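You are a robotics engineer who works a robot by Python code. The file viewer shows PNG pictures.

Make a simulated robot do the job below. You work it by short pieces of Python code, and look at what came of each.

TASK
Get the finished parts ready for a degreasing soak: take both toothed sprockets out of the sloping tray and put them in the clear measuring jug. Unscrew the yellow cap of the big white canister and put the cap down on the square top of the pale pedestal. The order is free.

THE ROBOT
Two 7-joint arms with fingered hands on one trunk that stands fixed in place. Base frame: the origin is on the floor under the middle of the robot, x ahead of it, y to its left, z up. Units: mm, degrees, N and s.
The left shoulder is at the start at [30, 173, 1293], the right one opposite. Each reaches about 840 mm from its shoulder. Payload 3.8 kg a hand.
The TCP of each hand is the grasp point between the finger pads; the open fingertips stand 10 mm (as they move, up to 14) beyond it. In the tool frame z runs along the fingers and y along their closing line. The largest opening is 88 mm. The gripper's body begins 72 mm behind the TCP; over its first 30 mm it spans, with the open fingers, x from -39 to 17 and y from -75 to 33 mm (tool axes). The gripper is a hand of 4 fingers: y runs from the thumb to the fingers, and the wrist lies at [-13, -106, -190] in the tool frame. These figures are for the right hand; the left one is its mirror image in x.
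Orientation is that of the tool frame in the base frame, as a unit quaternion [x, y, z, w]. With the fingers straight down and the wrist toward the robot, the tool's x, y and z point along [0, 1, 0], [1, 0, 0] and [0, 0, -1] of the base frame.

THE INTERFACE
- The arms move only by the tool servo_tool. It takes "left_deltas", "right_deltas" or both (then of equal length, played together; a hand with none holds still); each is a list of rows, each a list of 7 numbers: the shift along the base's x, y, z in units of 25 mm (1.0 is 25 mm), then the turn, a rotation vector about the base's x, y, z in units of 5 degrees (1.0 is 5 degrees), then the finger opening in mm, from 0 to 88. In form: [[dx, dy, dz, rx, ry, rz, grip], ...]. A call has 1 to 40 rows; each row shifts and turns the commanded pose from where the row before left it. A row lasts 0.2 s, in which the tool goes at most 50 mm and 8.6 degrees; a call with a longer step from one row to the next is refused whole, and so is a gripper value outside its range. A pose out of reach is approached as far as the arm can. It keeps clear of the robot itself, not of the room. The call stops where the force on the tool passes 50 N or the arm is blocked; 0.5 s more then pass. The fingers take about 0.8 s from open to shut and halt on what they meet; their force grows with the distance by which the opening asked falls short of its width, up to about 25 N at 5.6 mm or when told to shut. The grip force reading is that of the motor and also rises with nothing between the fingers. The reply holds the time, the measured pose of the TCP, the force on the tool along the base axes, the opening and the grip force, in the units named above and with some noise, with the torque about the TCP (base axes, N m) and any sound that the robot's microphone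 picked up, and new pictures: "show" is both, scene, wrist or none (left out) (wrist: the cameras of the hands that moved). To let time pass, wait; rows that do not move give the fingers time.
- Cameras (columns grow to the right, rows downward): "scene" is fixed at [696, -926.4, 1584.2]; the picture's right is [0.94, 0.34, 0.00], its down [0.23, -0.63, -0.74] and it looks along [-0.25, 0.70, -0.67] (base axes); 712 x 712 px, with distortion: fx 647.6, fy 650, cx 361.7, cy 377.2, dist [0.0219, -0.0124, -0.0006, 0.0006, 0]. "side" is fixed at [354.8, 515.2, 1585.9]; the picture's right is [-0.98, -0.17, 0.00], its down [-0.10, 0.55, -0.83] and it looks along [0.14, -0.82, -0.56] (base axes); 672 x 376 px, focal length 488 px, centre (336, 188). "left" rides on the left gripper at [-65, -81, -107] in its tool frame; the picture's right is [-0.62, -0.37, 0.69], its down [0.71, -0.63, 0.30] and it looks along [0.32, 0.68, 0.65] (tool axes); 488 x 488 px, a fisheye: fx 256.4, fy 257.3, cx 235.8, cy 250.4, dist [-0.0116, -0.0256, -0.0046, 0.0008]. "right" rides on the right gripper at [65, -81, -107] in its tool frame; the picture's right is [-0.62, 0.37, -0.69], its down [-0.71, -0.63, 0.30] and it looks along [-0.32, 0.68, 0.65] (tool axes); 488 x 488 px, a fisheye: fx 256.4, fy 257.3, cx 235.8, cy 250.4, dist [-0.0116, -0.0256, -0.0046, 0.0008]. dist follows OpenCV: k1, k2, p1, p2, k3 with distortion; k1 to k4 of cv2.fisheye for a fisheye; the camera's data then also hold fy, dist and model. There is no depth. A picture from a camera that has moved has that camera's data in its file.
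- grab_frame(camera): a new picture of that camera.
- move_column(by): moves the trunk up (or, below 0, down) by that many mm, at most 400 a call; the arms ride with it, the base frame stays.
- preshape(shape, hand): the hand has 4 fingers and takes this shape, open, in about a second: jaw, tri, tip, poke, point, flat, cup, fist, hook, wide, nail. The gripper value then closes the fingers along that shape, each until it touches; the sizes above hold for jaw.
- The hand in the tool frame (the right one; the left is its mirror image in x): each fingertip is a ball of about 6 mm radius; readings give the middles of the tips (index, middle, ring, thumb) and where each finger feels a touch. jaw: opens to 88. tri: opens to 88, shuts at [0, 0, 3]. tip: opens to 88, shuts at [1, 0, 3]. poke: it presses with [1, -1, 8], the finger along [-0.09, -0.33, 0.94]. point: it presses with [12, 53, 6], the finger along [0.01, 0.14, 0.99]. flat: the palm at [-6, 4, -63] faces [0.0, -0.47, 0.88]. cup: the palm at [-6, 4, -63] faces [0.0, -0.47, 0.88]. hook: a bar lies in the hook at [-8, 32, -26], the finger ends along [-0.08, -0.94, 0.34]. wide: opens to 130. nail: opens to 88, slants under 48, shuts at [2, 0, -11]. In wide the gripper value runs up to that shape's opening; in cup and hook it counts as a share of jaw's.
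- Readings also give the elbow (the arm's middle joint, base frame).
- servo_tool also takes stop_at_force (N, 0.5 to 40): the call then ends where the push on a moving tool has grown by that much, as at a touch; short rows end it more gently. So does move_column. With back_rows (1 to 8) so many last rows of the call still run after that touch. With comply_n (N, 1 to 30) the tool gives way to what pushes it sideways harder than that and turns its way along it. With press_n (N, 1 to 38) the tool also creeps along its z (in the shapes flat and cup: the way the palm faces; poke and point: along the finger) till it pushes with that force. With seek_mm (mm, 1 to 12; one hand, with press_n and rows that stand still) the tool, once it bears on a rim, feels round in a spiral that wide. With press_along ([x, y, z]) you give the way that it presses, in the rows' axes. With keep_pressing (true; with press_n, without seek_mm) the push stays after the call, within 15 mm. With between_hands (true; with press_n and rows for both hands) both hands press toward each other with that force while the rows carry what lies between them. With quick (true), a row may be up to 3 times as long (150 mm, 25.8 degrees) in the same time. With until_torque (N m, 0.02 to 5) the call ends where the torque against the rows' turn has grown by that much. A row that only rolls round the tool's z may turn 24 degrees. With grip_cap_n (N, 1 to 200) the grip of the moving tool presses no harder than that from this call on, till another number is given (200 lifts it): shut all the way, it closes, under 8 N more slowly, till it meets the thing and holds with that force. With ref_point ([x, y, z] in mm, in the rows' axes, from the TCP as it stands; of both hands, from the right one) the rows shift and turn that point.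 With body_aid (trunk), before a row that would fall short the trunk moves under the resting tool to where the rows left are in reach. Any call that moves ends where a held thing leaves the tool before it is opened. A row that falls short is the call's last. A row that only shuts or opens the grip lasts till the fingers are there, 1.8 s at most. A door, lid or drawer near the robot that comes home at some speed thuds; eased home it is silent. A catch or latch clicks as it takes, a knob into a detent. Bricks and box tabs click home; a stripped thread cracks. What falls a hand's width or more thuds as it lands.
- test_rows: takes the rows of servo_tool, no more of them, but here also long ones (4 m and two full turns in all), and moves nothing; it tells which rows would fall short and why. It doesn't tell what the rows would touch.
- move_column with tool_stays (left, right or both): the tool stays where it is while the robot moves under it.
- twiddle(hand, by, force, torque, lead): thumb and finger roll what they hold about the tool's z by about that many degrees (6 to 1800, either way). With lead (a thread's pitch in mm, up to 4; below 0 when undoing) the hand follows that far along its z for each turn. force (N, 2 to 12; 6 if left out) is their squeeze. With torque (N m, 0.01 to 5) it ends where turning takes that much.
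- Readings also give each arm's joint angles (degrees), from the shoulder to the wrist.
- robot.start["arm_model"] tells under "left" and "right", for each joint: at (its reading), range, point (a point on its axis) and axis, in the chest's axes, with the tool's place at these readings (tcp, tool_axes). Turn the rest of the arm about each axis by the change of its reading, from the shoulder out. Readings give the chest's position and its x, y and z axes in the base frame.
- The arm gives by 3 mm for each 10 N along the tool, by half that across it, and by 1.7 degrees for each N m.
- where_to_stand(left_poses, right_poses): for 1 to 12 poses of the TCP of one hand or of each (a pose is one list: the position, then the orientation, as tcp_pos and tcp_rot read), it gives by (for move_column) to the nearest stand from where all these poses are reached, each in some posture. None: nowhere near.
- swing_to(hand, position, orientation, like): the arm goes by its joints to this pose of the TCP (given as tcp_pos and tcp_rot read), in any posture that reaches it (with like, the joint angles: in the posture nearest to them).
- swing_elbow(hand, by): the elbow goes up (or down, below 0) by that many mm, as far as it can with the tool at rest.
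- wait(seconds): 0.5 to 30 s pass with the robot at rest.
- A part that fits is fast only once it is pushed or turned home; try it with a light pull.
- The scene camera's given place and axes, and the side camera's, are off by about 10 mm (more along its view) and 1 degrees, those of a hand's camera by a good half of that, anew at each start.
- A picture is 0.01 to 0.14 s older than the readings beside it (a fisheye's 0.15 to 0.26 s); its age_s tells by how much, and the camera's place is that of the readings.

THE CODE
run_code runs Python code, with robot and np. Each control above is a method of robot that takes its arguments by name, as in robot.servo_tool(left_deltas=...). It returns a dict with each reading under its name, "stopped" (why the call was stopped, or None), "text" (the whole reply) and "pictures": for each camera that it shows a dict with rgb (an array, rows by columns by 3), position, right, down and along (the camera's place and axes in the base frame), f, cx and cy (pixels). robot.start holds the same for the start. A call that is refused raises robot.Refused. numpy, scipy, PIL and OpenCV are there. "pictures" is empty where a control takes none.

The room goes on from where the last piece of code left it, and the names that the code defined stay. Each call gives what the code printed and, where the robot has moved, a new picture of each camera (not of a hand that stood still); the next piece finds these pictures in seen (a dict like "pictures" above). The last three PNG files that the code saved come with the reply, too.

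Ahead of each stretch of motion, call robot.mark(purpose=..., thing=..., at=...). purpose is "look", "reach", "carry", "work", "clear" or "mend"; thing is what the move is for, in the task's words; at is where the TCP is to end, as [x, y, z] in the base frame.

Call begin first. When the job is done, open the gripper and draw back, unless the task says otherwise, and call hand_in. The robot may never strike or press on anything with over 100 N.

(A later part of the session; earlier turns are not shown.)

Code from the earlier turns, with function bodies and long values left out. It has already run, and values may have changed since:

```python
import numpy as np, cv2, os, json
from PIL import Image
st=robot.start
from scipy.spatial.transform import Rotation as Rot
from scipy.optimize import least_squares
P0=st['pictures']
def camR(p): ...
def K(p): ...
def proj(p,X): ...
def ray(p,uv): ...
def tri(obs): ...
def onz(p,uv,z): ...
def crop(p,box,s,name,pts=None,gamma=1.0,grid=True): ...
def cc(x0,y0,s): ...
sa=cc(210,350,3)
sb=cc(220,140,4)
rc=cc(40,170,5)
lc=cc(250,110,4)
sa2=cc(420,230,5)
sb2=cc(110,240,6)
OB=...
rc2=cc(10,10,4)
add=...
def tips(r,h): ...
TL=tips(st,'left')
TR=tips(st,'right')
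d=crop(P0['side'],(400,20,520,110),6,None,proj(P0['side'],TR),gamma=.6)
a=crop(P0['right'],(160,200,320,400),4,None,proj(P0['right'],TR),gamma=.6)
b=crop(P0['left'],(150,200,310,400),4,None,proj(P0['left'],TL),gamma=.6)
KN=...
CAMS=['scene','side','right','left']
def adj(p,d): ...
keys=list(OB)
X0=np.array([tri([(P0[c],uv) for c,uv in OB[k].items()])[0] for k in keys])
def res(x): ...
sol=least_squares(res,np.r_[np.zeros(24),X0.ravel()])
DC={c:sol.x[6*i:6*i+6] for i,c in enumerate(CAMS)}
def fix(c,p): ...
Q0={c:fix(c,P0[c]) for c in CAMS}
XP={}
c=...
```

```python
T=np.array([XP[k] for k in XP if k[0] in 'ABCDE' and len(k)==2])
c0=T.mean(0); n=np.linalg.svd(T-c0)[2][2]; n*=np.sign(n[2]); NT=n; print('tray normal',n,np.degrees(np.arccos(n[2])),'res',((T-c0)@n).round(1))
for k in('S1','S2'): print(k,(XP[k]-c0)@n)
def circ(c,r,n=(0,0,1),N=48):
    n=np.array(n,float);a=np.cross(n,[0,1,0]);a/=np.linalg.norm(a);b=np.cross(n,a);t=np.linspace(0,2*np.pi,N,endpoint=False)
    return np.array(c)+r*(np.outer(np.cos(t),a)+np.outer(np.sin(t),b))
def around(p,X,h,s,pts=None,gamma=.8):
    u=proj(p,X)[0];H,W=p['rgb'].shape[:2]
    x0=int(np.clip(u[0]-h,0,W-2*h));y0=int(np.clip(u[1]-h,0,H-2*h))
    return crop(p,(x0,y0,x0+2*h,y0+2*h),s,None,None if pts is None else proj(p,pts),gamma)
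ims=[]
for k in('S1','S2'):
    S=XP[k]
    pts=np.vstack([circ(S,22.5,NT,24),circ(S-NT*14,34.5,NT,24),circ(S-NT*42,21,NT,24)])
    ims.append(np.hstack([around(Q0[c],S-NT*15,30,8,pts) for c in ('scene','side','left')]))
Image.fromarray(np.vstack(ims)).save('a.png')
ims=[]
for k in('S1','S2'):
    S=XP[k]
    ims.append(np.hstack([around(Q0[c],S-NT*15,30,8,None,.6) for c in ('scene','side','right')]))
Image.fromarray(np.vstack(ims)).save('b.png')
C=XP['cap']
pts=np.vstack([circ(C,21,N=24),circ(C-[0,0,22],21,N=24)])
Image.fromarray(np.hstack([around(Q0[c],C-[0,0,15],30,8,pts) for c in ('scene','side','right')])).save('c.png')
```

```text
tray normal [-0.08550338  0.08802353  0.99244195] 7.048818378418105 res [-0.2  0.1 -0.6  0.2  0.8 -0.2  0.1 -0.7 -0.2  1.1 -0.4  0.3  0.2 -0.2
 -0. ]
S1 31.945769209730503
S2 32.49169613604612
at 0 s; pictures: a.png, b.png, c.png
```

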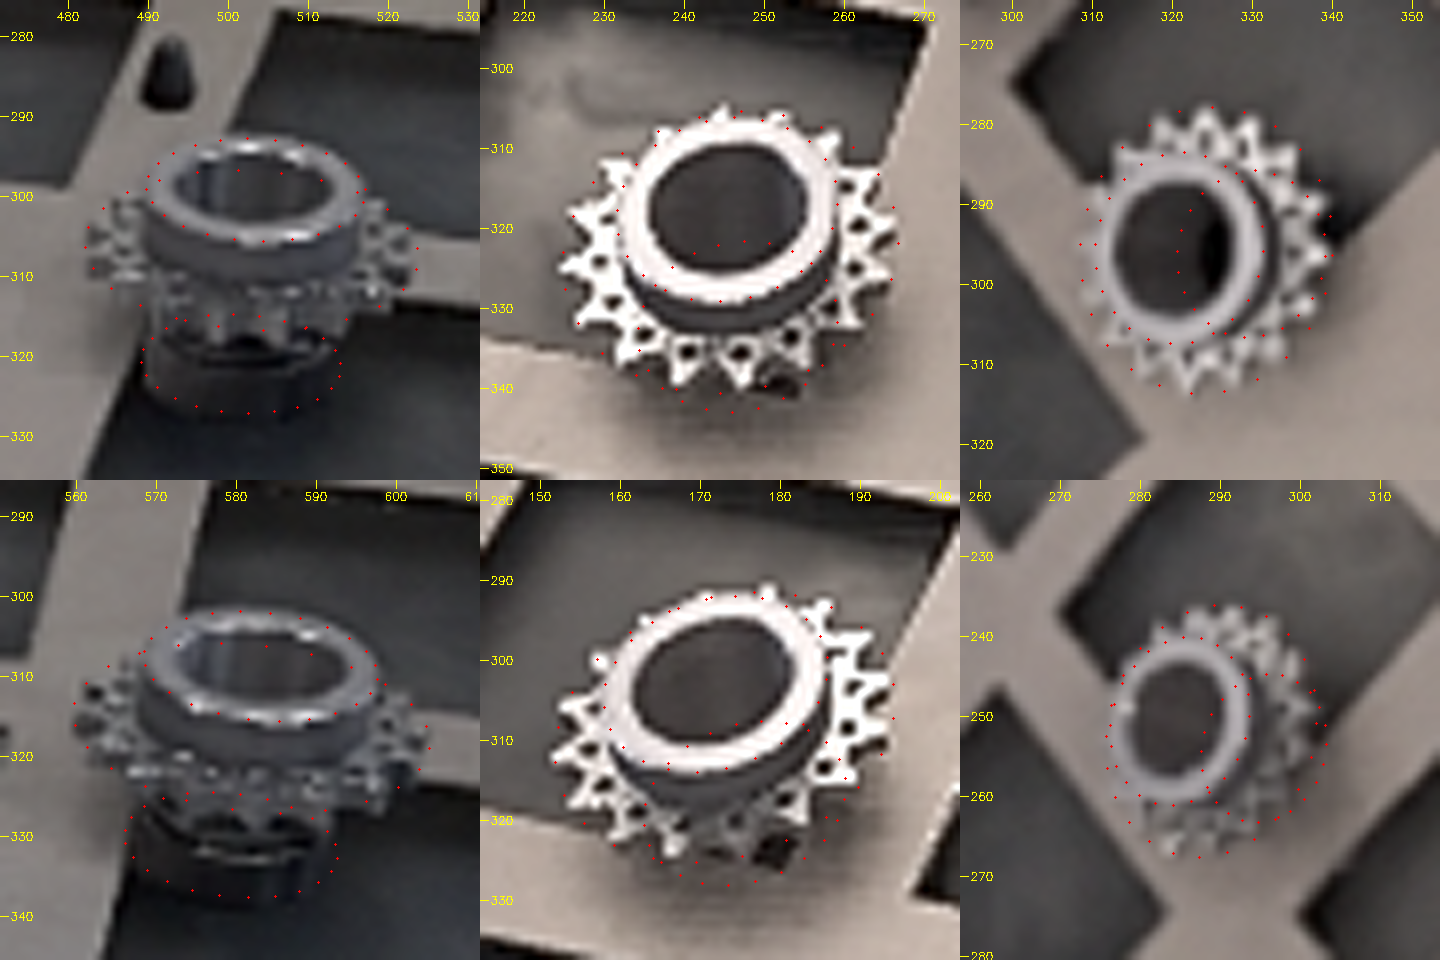

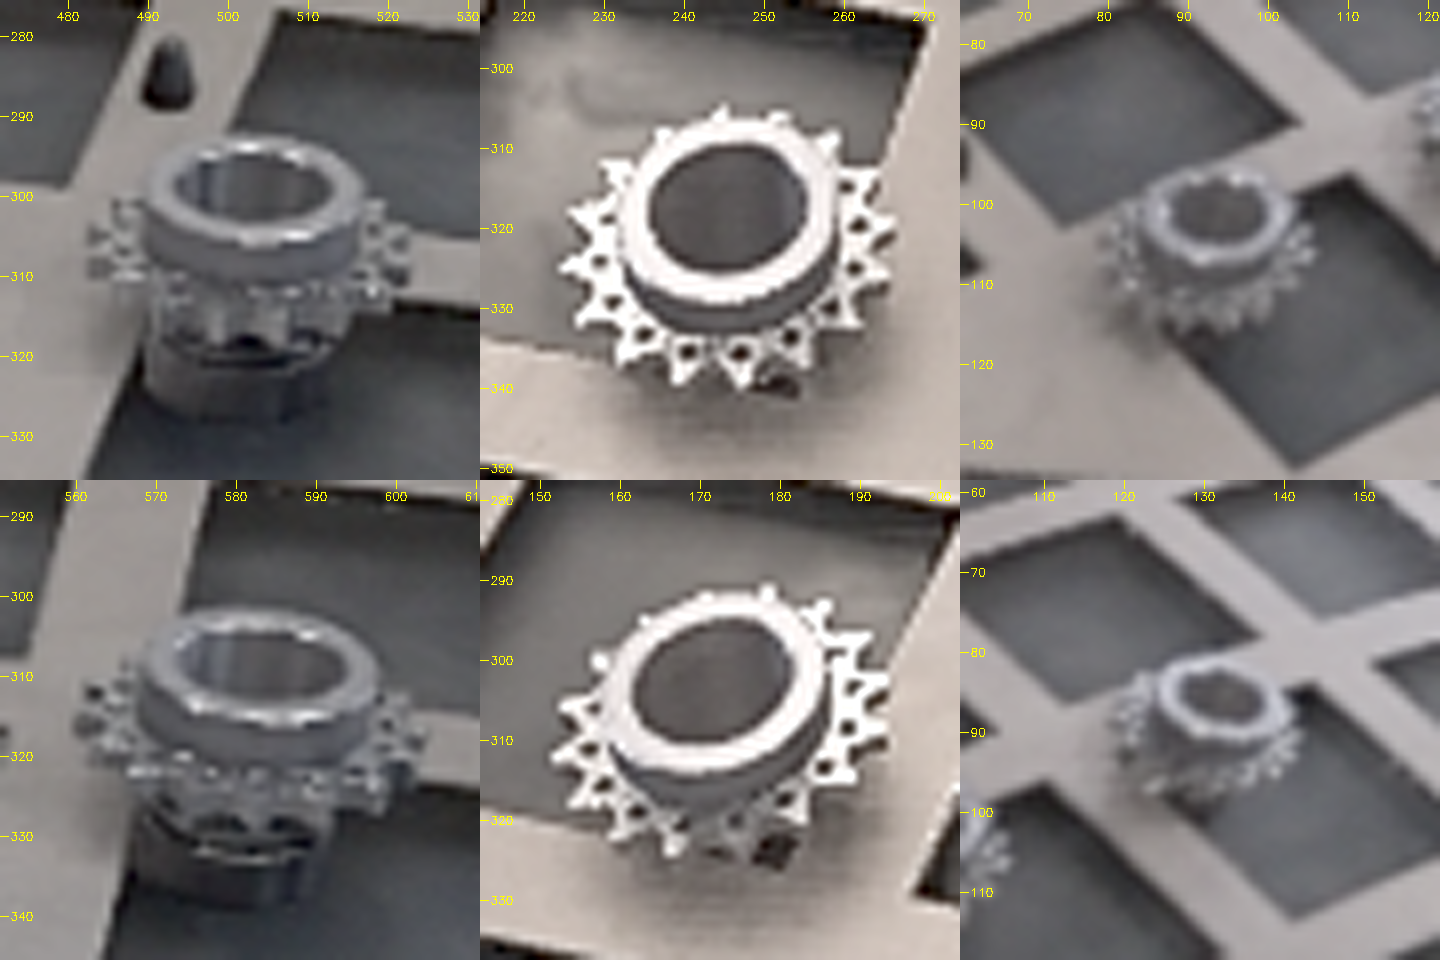

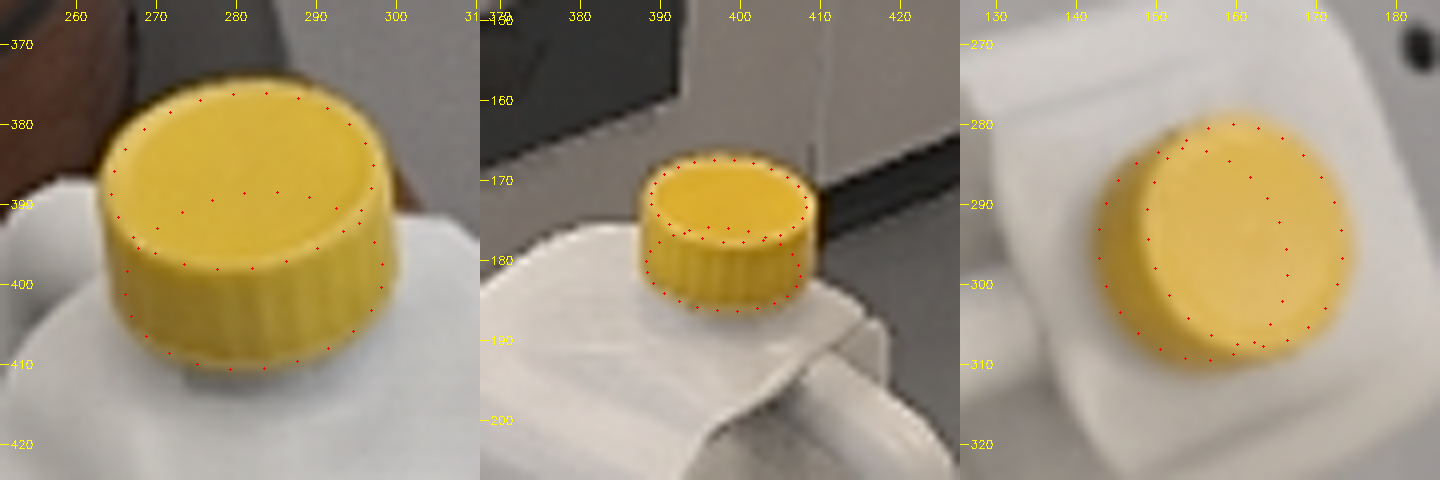

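```python
JB=XP['jugb']
rim_s=[sa(*q) for q in [(830,378),(775,392),(735,425),(718,475),(730,525),(770,570),(830,598),(985,470),(950,425),(900,393)]]
for z in (860,870,880,890,900):
    Pz=np.array([onz(Q0['scene'],u,z) for u in rim_s])[:,:2]
    s=least_squares(lambda x:np.hypot(*(Pz-x[:2]).T)-x[2],[675,-388,50]); print(z,s.x.round(1),s.fun.round(1))
def enh(p,box,s,pts=None):
    c=crop(p,box,s,None,None,1,False).astype(float)
    lo,hi=np.percentile(c,(3,97)); c=np.clip((c-lo)/(hi-lo)*255,0,255).astype(np.uint8)
    if pts is not None:
        for q in proj(p,pts): cv2.circle(c,(int((q[0]-box[0]+.5)*s),int((q[1]-box[1]+.5)*s)),1,(255,0,0),-1)
    return c
pts=np.vstack([circ([JB[0],JB[1],885],56),circ(JB,42)])
Image.fromarray(np.hstack([enh(Q0['scene'],(420,465,560,615),5,pts),enh(Q0['side'],(235,180,325,273),8,pts)[:750].repeat(1,0)[:744].tolist()+[[[0,0,0]]*720]*6]).astype(np.uint8)).save('a.png')
Image.fromarray(np.hstack([enh(Q0['right'],(140,180,230,270),8,pts),enh(Q0['left'],(385,120,475,210),8,pts)])).save('b.png')
```

```text
860 [ 673.3 -358.7   61.8] [ 1.3 -0.  -0.7 -0.5  0.3  0.4 -0.   0.1 -0.7 -0. ]
870 [ 673.6 -366.6   60.9] [ 1.3 -0.  -0.7 -0.5  0.3  0.4 -0.   0.1 -0.7 -0. ]
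880 [ 673.8 -374.4   60.1] [ 1.2 -0.  -0.7 -0.5  0.3  0.4 -0.   0.1 -0.7 -0. ]
890 [ 674.1 -382.3   59.2] [ 1.2 -0.  -0.7 -0.5  0.3  0.4 -0.   0.1 -0.7 -0. ]
900 [ 674.4 -390.2   58.4] [ 1.2 -0.  -0.7 -0.5  0.3  0.4 -0.   0.1 -0.7 -0. ]
at 0 s; pictures: a.png, b.png
```

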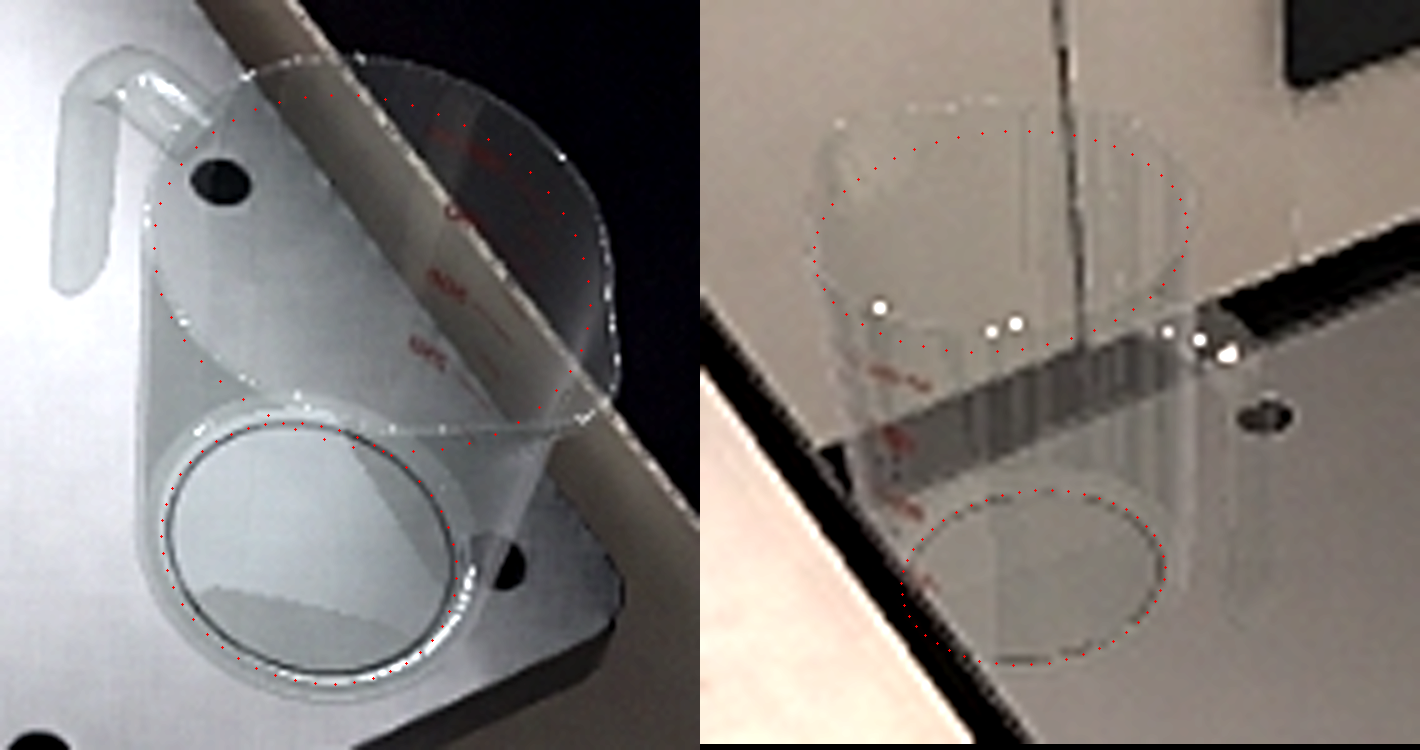

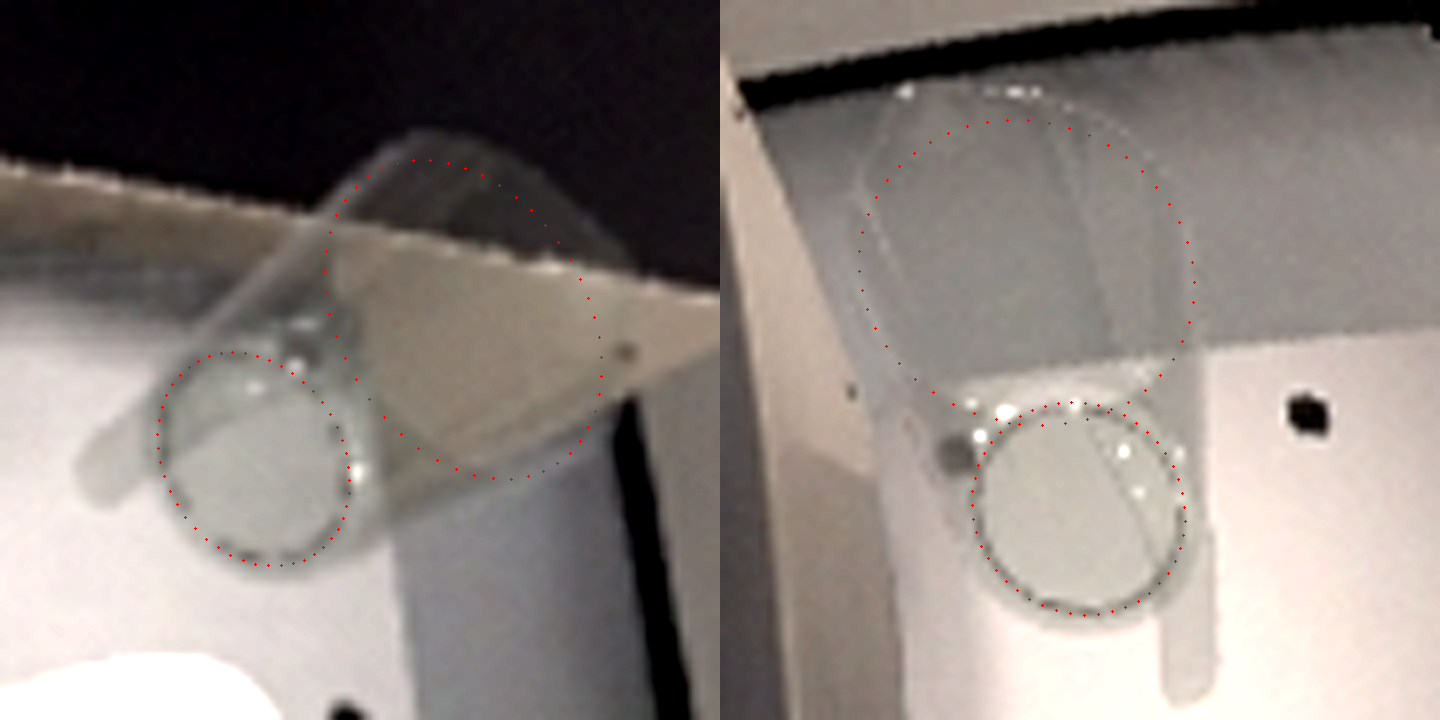

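```python
for nm,a,b in [('hbot',(802,395),(285,745)),('hbend',(815,280),(395,705)),('htop',(757,215),(478,672)),('notchL',(680,375),(358,556)),('notchTopL',(700,255),(410,512)),('notchTopR',(793,195),(537,822))]:
    print(nm,*tri([(Q0['side'],sb(*a)),(Q0['right'],rc(*b))]))
for nm,c,u in [('scene bl',"scene",sa(130,520)),('scene b2','scene',sa(235,628)),('scene f1','scene',sa(305,635)),('scene f2','scene',sa(410,560)),('side1','side',sb(555,508)),('side2','side',sb(730,594)),('side3','side',sb(770,588)),('side4','side',sb(830,532))]:
    print(nm,onz(Q0[c],u,753).round(1))
# top-down rectified views
def ortho(p,z,xr=(230,530),yr=(-540,-240),s=3):
    ys=np.linspace(yr[1],yr[0],int((yr[1]-yr[0])*s)//2);xs=np.linspace(xr[1],xr[0],int((xr[1]-xr[0])*s)//2)
    Y,X=np.meshgrid(ys,xs);uv=proj(p,np.c_[X.ravel(),Y.ravel(),np.full(X.size,z)]).reshape(*X.shape,2).astype(np.float32)
    return cv2.remap(p['rgb'],uv[...,0],uv[...,1],cv2.INTER_CUBIC)
crop(Q0['side'],(340,155,450,300),7,'a.png',gamma=.8)
crop(Q0['right'],(65,250,205,355),8,'b.png',gamma=1.2)
```

```text
hbot [ 319.15720545 -354.18854234  872.20205449] [[0.4, 0.2], [0.3, -0.3]]
hbend [ 327.97230041 -360.86848924  952.97591895] [[-3.4, -2.0], [-4.3, 2.8]]
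htop [ 355.17814082 -373.45847752  979.30492652] [[-0.2, -0.1], [-0.3, 0.2]]
notchL [ 387.51652996 -328.39184825  897.9064976 ] [[0.3, 0.2], [0.3, -0.2]]
notchTopL [ 380.43798902 -325.15504823  981.73232165] [[0.8, 0.6], [1.1, -0.7]]
notchTopR [ 335.77520803 -423.42703196  961.28826099] [[-0.1, -0.1], [-0.1, 0.1]]
scene bl [ 326.  -424.6  753. ]
scene b2 [ 403.8 -463.3  753. ]
scene f1 [ 437.5 -455.   753. ]
scene f2 [ 469.8 -397.2  753. ]
side1 [ 459.8 -365.8  753. ]
side2 [ 349.1 -311.4  753. ]
side3 [ 326.4 -320.3  753. ]
side4 [ 292.9 -373.6  753. ]
at 0 s; pictures: a.png, b.png
```

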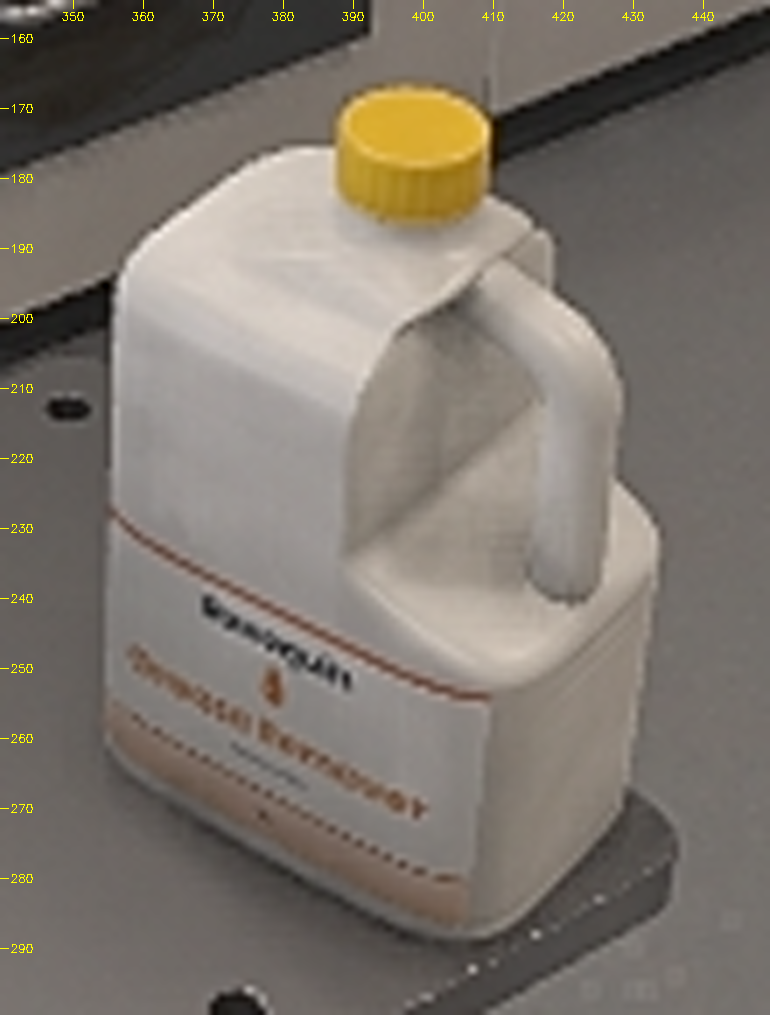

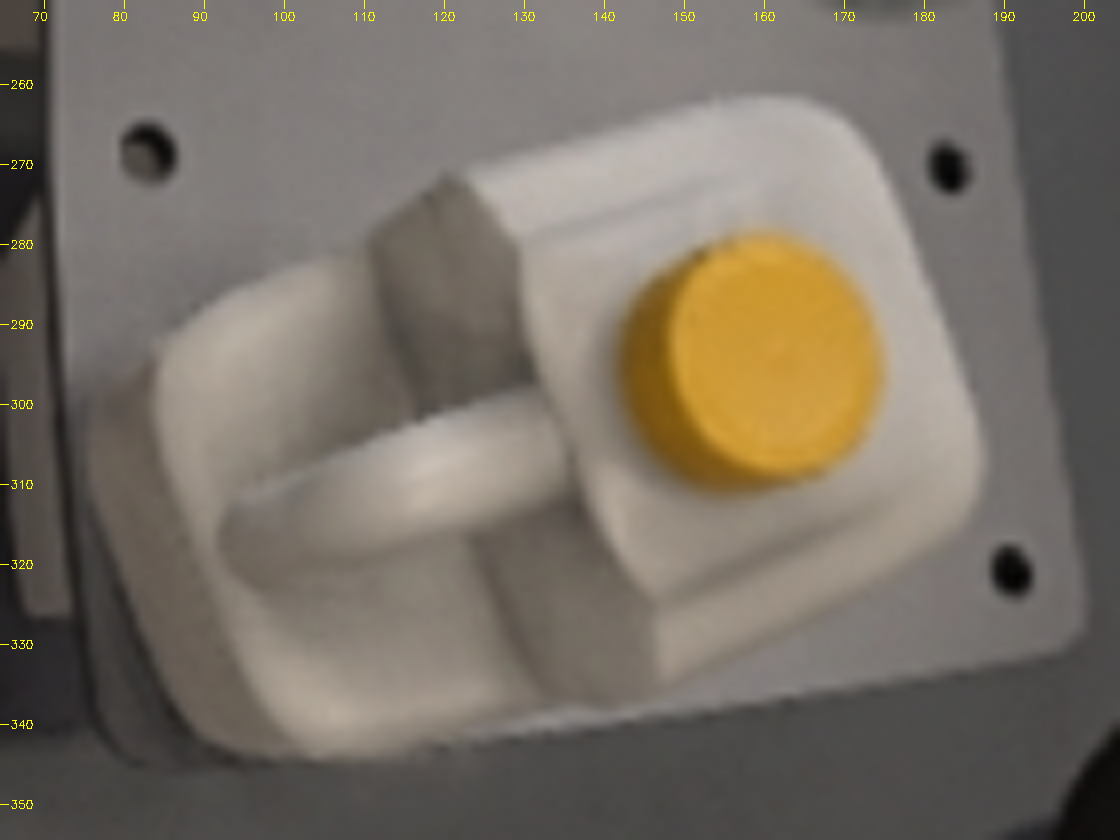

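```python
AM=st['arm_model']
def fk(h,q,chest=(0,-1,1292.5)):
    m=AM[h];R=np.eye(3);t=np.zeros(3);pts=[]
    for i in range(7):
        a=np.array(m['axis'][i]);a/=np.linalg.norm(a);p=np.array(m['point'][i])
        pts.append(R@p+t)
        Ri=Rot.from_rotvec(a*np.radians(q[i]-m['at'][i])).as_matrix()
        t=R@(p-Ri@p)+t;R=R@Ri
    return R@np.array(m['tcp'])+t+chest,R@np.array(m['tool_axes']).T,np.array(pts)+chest
for h in('left','right'):
    p,R,pts=fk(h,st[h+'_joint angles']);print(p.round(1),R.round(2).tolist(),pts.round(0).tolist())
q=np.array(st['right_joint angles'],float)
for e in(2,10,20,30,40,60):
    q[3]=e;pts=fk('right',q)[2];print(e,np.linalg.norm(pts[5]-pts[1]).round(1))
def ik(h,p,R,q0,cz=1292.5,w=0.02):
    rg=np.array(AM[h]['range']);q0=np.array(q0,float)
    def f(q):
        a,b,_=fk(h,q,(0,-1,cz));return np.r_[a-p,np.degrees(Rot.from_matrix(b@R.T).as_rotvec())*3,w*(q-q0)]
    s=least_squares(f,np.clip(q0,rg[:,0]+2.1,rg[:,1]-2.1),bounds=(rg[:,0]+2,rg[:,1]-2));return s.x,np.linalg.norm(s.fun[:6])
def Rdown(yaw): # tool y points at this yaw, z straight down
    y=np.array([np.cos(np.radians(yaw)),np.sin(np.radians(yaw)),0]);z=np.array([0,0,-1.]);return np.c_[np.cross(y,z),y,z]
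def Rzy(z,y):
    z=np.array(z,float);z/=np.linalg.norm(z);y=np.array(y,float);y-=z*(y@z);y/=np.linalg.norm(y);return np.c_[np.cross(y,z),y,z]
CAP=XP['cap'].copy()
for cz in(1292.5,1200):
  for sgn in(1,-1):
    q=st['right_joint angles']
    for yaw in range(0,200*sgn,20*sgn):
        q,e=ik('right',CAP-[0,0,12],Rdown(yaw),q,cz);print(cz,yaw,q.round(0),round(e,1),fk('right',q,(0,-1,cz))[2][3].round(0))
        if e>3:break
crop(Q0['scene'],(0,0,300,260),4,'a.png',gamma=.55)
crop(Q0['side'],(250,0,560,160),4,'b.png',gamma=.55)
```

```text
[ 490.2  -40.5 1280.6] [[-0.0, 1.0, 0.0], [1.0, 0.0, -0.0], [-0.0, 0.0, -1.0]] [[30.0, 118.0, 1144.0], [30.0, 173.0, 1293.0], [66.0, 175.0, 1382.0], [177.0, 157.0, 1582.0], [256.0, 95.0, 1566.0], [384.0, -28.0, 1470.0], [426.0, -28.0, 1415.0]]
[ 297.1 -356.1 1247.5] [[-0.0, 1.0, -0.0], [1.0, 0.0, 0.0], [0.0, -0.0, -1.0]] [[30.0, -120.0, 1144.0], [30.0, -174.0, 1293.0], [2.0, -193.0, 1383.0], [-36.0, -260.0, 1599.0], [45.0, -309.0, 1564.0], [191.0, -369.0, 1437.0], [233.0, -369.0, 1381.0]]
2 621.2
10 623.9
20 622.9
30 617.3
40 607.0
60 572.6
1292.5 0 [ 63.  34.  21. 126. -14. -17. -41.] 0.0 [ 136. -429. 1463.]
1292.5 20 [ 79.  41.  39. 119. -26.   1. -54.] 0.0 [  96. -461. 1429.]
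1292.5 40 [ 85.  48.  50. 110. -28.  21. -71.] 0.0 [  80. -479. 1393.]
1292.5 60 [ 83.  53.  54. 101. -30.  40. -86.] 0.0 [  90. -485. 1366.]
1292.5 80 [ 79.  57.  54.  93. -33.  57. -99.] 0.0 [ 114. -483. 1347.]
1292.5 100 [  73.   60.   54.   85.  -36.   71. -112.] 0.0 [ 144. -475. 1333.]
1292.5 120 [  67.   63.   53.   80.  -41.   82. -125.] 0.0 [ 173. -464. 1325.]
1292.5 140 [  61.   64.   51.   78.  -48.   90. -138.] 0.0 [ 197. -451. 1322.]
1292.5 160 [  57.   64.   50.   80.  -55.   95. -151.] 0.0 [ 214. -439. 1325.]
1292.5 180 [  55.   63.   48.   84.  -64.   97. -163.] 0.0 [ 224. -431. 1332.]
1292.5 0 [ 63.  34.  21. 126. -14. -17. -41.] 0.0 [ 136. -429. 1463.]
1292.5 -20 [ 53.  34.  14. 131.   9. -31. -40.] 0.0 [ 162. -411. 1472.]
1292.5 -40 [ 46.  35.  13. 132.  30. -43. -37.] 0.0 [ 185. -397. 1471.]
1292.5 -60 [ 41.  38.  14. 130.  50. -52. -31.] 0.0 [ 206. -386. 1464.]
1292.5 -80 [ 37.  41.  16. 125.  69. -59. -26.] 0.0 [ 224. -377. 1455.]
1292.5 -100 [ 36.  44.  19. 117.  85. -66. -21.] 0.0 [ 238. -373. 1442.]
1292.5 -120 [ 35.  47.  20. 109.  99. -72. -15.] 0.0 [ 248. -373. 1428.]
1292.5 -140 [ 36.  50.  21. 100. 112. -77.  -9.] 0.0 [ 254. -375. 1413.]
1292.5 -160 [ 38.  53.  22.  91. 123. -81.  -1.] 0.0 [ 256. -381. 1398.]
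1292.5 -180 [ 40.  54.  22.  84. 134. -83.   8.] 0.0 [ 254. -389. 1387.]
1200 0 [ 73.  20.  37. 129.  -0.  -5. -49.] 0.1 [  89. -391. 1434.]
1200 20 [ 86.  27.  51. 122.  -6.  11. -65.] 0.0 [  68. -423. 1405.]
1200 40 [ 88.  33.  55. 113. -11.  29. -78.] 0.0 [  67. -444. 1376.]
1200 60 [ 84.  39.  56. 104. -16.  46. -90.] 0.0 [  82. -457. 1350.]
1200 80 [  79.   44.   56.   95.  -21.   62. -101.] 0.0 [ 106. -463. 1327.]
1200 100 [  72.   48.   56.   88.  -26.   76. -112.] 0.0 [ 134. -461. 1309.]
1200 120 [  66.   51.   55.   83.  -33.   87. -124.] 0.0 [ 162. -454. 1297.]
1200 140 [  61.   53.   54.   81.  -40.   96. -137.] 0.0 [ 185. -445. 1291.]
1200 160 [  57.   54.   54.   83.  -48.  102. -150.] 0.0 [ 200. -435. 1291.]
1200 180 [  55.   53.   54.   87.  -57.  104. -163.] 0.0 [ 208. -428. 1295.]
1200 0 [ 73.  20.  37. 129.  -0.  -5. -49.] 0.1 [  89. -391. 1434.]
1200 -20 [ 58.  17.  25. 133.  28. -19. -54.] 0.0 [ 109. -369. 1447.]
1200 -40 [ 50.  18.  24. 135.  50. -34. -53.] 0.0 [ 126. -363. 1446.]
1200 -60 [ 44.  22.  24. 133.  68. -47. -48.] 0.0 [ 147. -361. 1438.]
1200 -80 [ 40.  26.  25. 127.  83. -59. -40.] 0.0 [ 170. -360. 1426.]
1200 -100 [ 37.  30.  25. 120.  96. -69. -32.] 0.0 [ 191. -360. 1412.]
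1200 -120 [ 35.  34.  25. 111. 108. -77. -24.] 0.0 [ 209. -360. 1396.]
1200 -140 [ 35.  38.  24. 102. 119. -83. -15.] 0.0 [ 222. -363. 1381.]
1200 -160 [ 35.  41.  23.  94. 130. -88.  -6.] 0.0 [ 230. -368. 1367.]
1200 -180 [ 37.  43.  22.  87. 140. -90.   4.] 0.0 [ 232. -375. 1356.]
at 0 s; pictures: a.png, b.png
```

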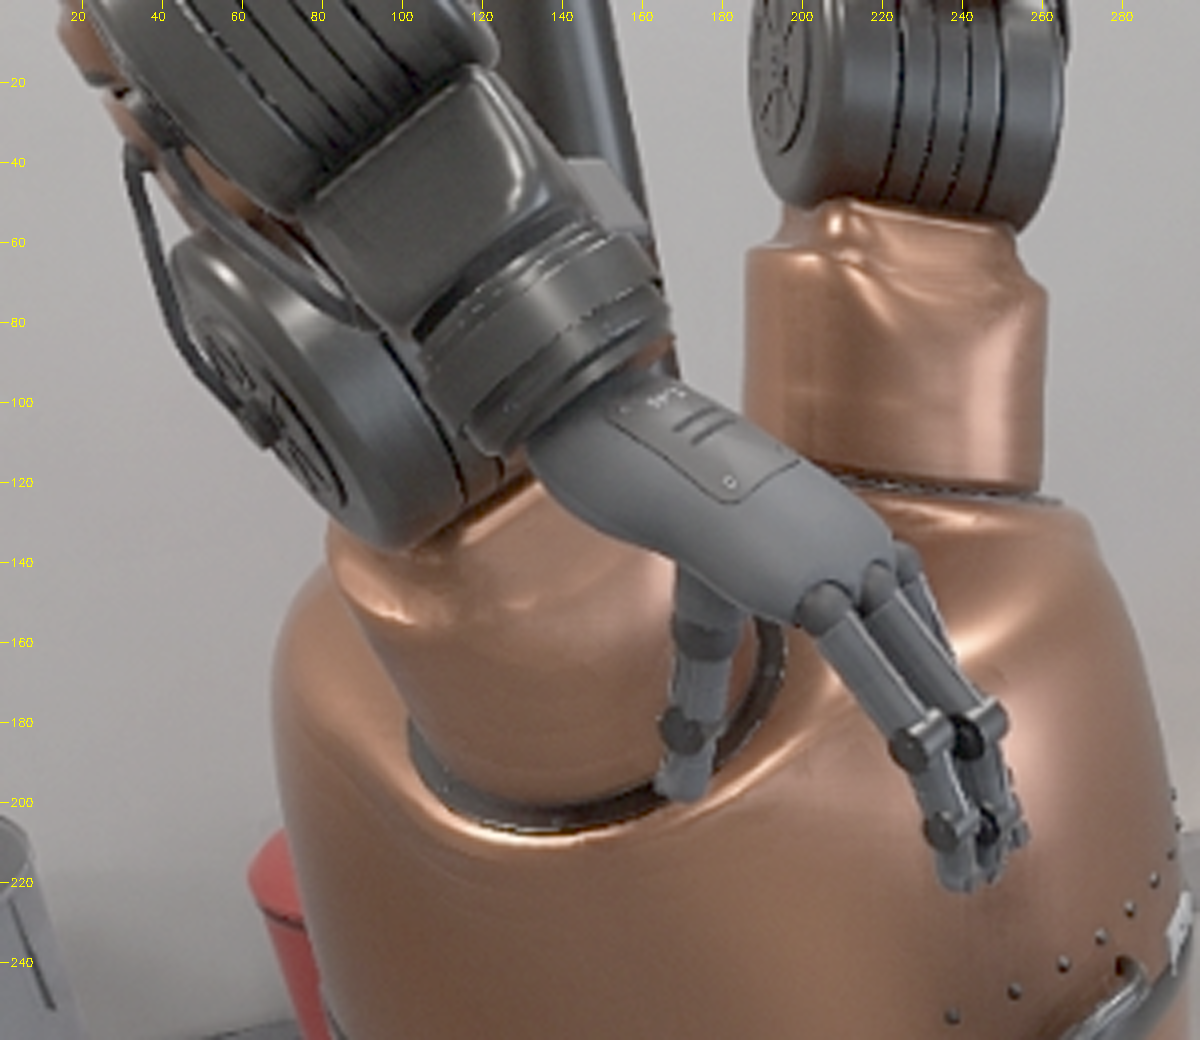

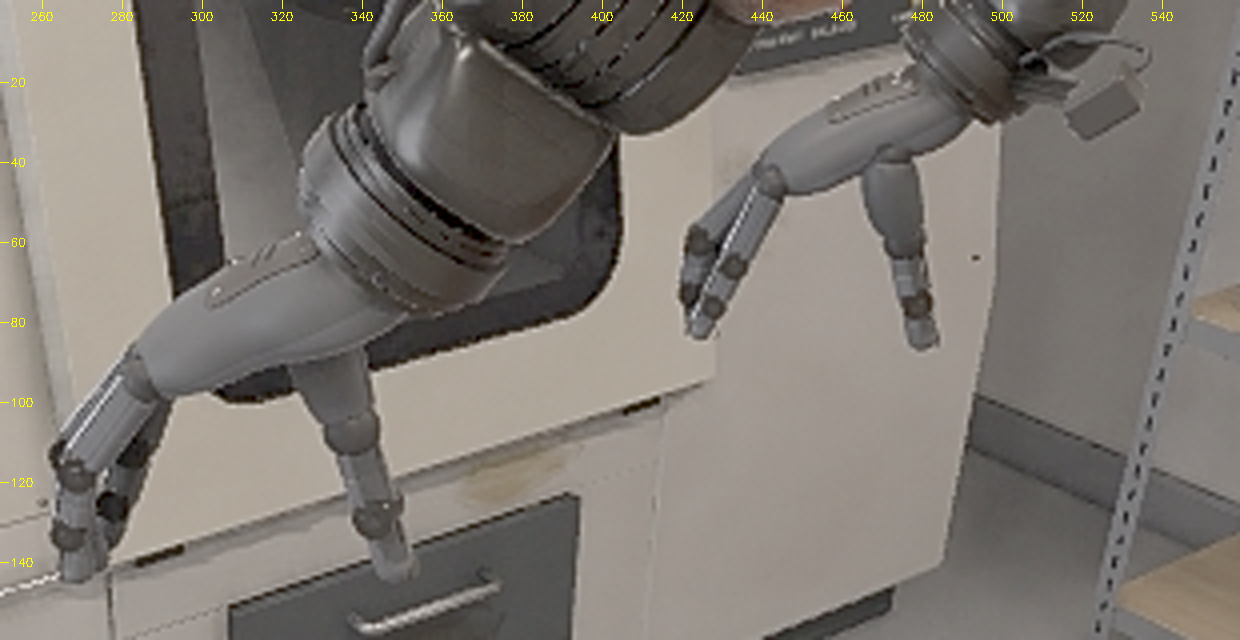

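```python
def pose(r,h): return np.array(r[h+'_tcp_pos'],float),Rot.from_quat(r[h+'_tcp_rot']).as_matrix()
def row(p0,R0,p1,R1,g):
    return list((np.array(p1)-p0)/25)+list(np.degrees(Rot.from_matrix(R1@R0.T).as_rotvec())/5)+[g]
def Rside(yaw,pitch,flip=False):
    a,b=np.radians([yaw,pitch]);z=[np.cos(a)*np.cos(b),np.sin(a)*np.cos(b),-np.sin(b)];y=np.array([-np.sin(a),np.cos(a),0])
    return Rzy(z,-y if flip else y)
HND=np.array([319,-354,920.])
pL,RL=pose(st,'left')
for flip,yaw,pitch in [(0,-90,10),(0,-80,10),(0,-70,10),(0,-60,10),(0,-80,30),(0,-60,30),(0,-45,30),(1,-30,10),(1,-45,10),(1,-60,10)]:
    R=Rside(yaw,pitch,flip)
    q=st['left_joint angles'];dR=Rot.from_matrix(R@RL.T).as_rotvec()
    for t in np.linspace(0,1,8)[1:]: q,e=ik('left',pL+(HND-pL)*t,Rot.from_rotvec(dR*t).as_matrix()@RL,q)
    pts=fk('left',q)[2]
    print(flip,yaw,pitch,q.round(0),round(e,1),'elbow',pts[3].round(0),'wrist',pts[5].round(0))
    t=robot.test_rows(left_deltas=[row(pL,RL,HND,R,50)]); print('   ',t['text'][:500])
```

```text
0 -90 10 [ -11.  109.   46.   87. -162.   50.  170.] 98.9 elbow [ 316.   53. 1198.] wrist [ 254. -211. 1069.]
    every row is in reach
left fingertips at the last pose, as now bent (base frame): [[368.0, -356.0, 925.0], [369.0, -355.0, 911.0], [369.0, -350.0, 897.0], [269.0, -354.0, 920.0]]
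0 -80 10 [ -14.  113.   49.   87. -162.   63.  170.] 101.6 elbow [ 303.   34. 1187.] wrist [ 225. -231. 1071.]
    every row is in reach
left fingertips at the last pose, as now bent (base frame): [[368.0, -348.0, 925.0], [369.0, -346.0, 911.0], [368.0, -341.0, 897.0], [270.0, -363.0, 920.0]]
0 -70 10 [ -18.  116.   52.   84. -162.   74.  170.] 104.7 elbow [ 288.   13. 1180.] wrist [ 201. -253. 1072.]
    every row is in reach
left fingertips at the last pose, as now bent (base frame): [[366.0, -339.0, 925.0], [367.0, -338.0, 911.0], [365.0, -333.0, 897.0], [273.0, -371.0, 920.0]]
0 -60 10 [ -20.  116.   52.   83. -162.   81.  170.] 110.3 elbow [2.820e+02 1.000e+00 1.184e+03] wrist [ 189. -262. 1074.]
    every row is in reach
left fingertips at the last pose, as now bent (base frame): [[363.0, -331.0, 925.0], [363.0, -330.0, 911.0], [361.0, -325.0, 897.0], [276.0, -379.0, 920.0]]
0 -80 30 [ -18.  112.   45.   86. -162.   69.  170.] 47.1 elbow [ 295.   14. 1195.] wrist [ 203. -237. 1060.]
    every row is in reach
left fingertips at the last pose, as now bent (base frame): [[368.0, -349.0, 923.0], [368.0, -343.0, 911.0], [367.0, -334.0, 900.0], [270.0, -363.0, 920.0]]
0 -60 30 [ -21.  116.   50.   84. -162.   83.  170.] 57.8 elbow [2.820e+02 1.000e+00 1.183e+03] wrist [ 182. -256. 1067.]
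    every row is in reach
left fingertips at the last pose, as now bent (base frame): [[364.0, -333.0, 923.0], [362.0, -327.0, 911.0], [357.0, -319.0, 900.0], [276.0, -379.0, 920.0]]
0 -45 30 [ -32.  116.   53.   72. -148.   90.  170.] 79.8 elbow [ 254.  -43. 1201.] wrist [ 175. -307. 1082.]
    left hand would fall short: row 1 (row 1: joint 5, 7 at its end (1 is at the shoulder); short by 105.0 mm and 15.0 degrees; another posture of the arm reaches the last pose; with body_aid the robot looks for a place from which the rows are in reach)
left fingertips at the last pose, as now bent (base frame): [[357.0, -322.0, 923.0], [353.0, -317.0, 911.0], [347.0, -310.0, 900.0], [284.0, -389.0, 920.0]]
1 -30 10 [ -87.  116.  -30.   85. -162.   73.  124.] 4.9 elbow [  61. -144. 1229.] wrist [ 206. -173.  968.]
    left hand would fall short: row 1 (row 1: the arm would meet the other arm; short by 102.0 mm and 27.0 degrees; another posture of the arm reaches the last pose; with body_aid the robot looks for a place from which the rows are in reach)
left fingertips at the last pose, as now bent (base frame): [[296.0, -396.0, 915.0], [298.0, -399.0, 928.0], [298.0, -399.0, 943.0], [345.0, -311.0, 920.0]]
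1 -45 10 [ -92.  116.  -32.   88. -162.   74.  128.] 45.0 elbow [  41. -145. 1230.] wrist [ 202. -167.  978.]
    every row is in reach
left fingertips at the last pose, as now bent (base frame): [[285.0, -389.0, 915.0], [287.0, -392.0, 928.0], [287.0, -392.0, 943.0], [355.0, -319.0, 920.0]]
1 -60 10 [ -94.  116.  -33.   91. -162.   78.  129.] 85.4 elbow [  28. -146. 1230.] wrist [ 198. -161.  984.]
    every row is in reach
left fingertips at the last pose, as now bent (base frame): [[277.0, -379.0, 915.0], [278.0, -382.0, 928.0], [278.0, -382.0, 943.0], [363.0, -329.0, 920.0]]
at 0 s; pictures: scene, side
```

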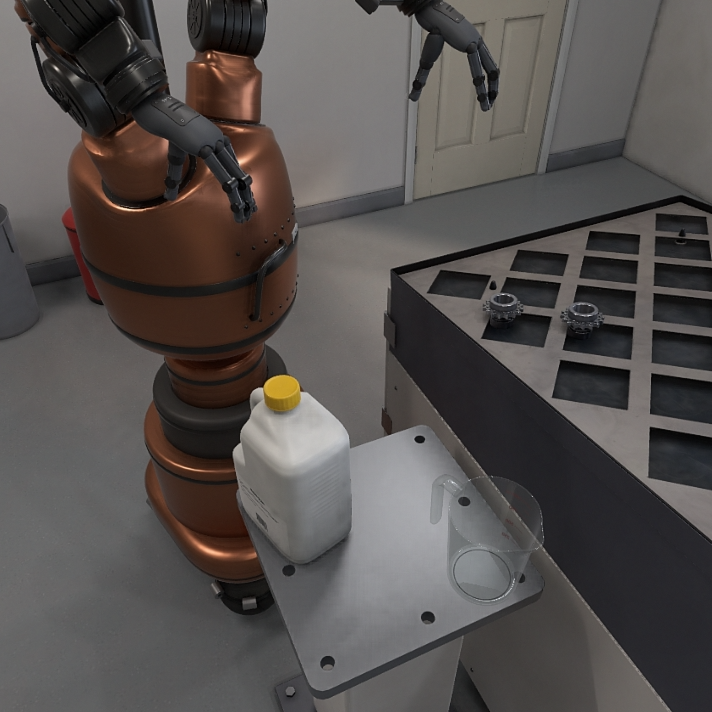

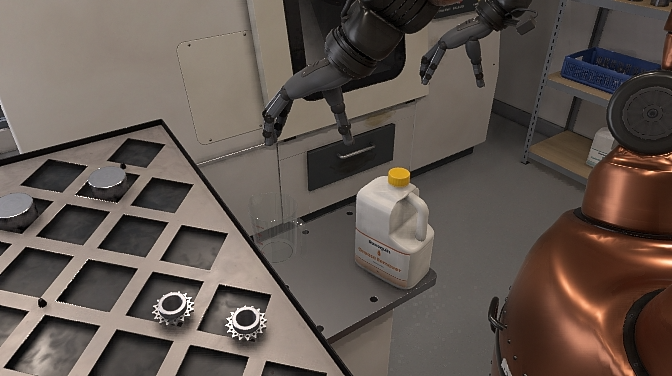

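```python
pR,RR=pose(st,'right')
ax=np.array([0,.6016,.7989]);fl=np.array([-12.5,-63.8,-133.9])
def T2B(p,R,X): return np.atleast_2d(X)@R.T+p
ringT=np.vstack([circ(fl+ax*d,r,ax,32) for d,r in[(24,36),(0,36)]])
cam=np.array([[65,-81,-107.]])
mir=np.array([-1,1,1])
a=crop(Q0['scene'],(60,30,220,190),5,None,proj(Q0['scene'],T2B(pR,RR,np.vstack([ringT,cam]))),gamma=.55)
b=crop(Q0['side'],(450,0,550,100),8,None,proj(Q0['side'],T2B(pR,RR,np.vstack([ringT,cam]))),gamma=.55)
Image.fromarray(np.hstack([a,b])).save('a.png')
a=crop(Q0['scene'],(340,0,500,120),5,None,proj(Q0['scene'],T2B(pL,RL,np.vstack([ringT,cam])*mir)),gamma=.55)
b=crop(Q0['side'],(290,0,410,100),6,None,proj(Q0['side'],T2B(pL,RL,np.vstack([ringT,cam])*mir)),gamma=.55)
Image.fromarray(np.hstack([a,b])).save('b.png')
print(ringT[:32][np.argsort(-ringT[:32,2])[:3]])
# jug handle
print(tri([(Q0['scene'],sa(676,508)),(Q0['right'],rc(567,348)),(Q0['left'],lc(773,378))]))
print(tri([(Q0['scene'],sa(700,388)),(Q0['side'],sb(325,333))]))
```

```text
[[-12.5        -78.122      -93.0688    ]
 [-19.52325159 -77.56937698 -93.48494471]
 [ -5.47674841 -77.56937698 -93.48494471]]
(array([ 593.12870602, -346.52396252,  790.10305293]), [[0.9, -0.1], [-0.4, -0.0], [0.5, -0.2]])
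(array([ 595.76875031, -348.35685191,  884.56084976]), [[-0.6, -0.0], [-0.3, -0.0]])
at 0 s; pictures: a.png, b.png
```

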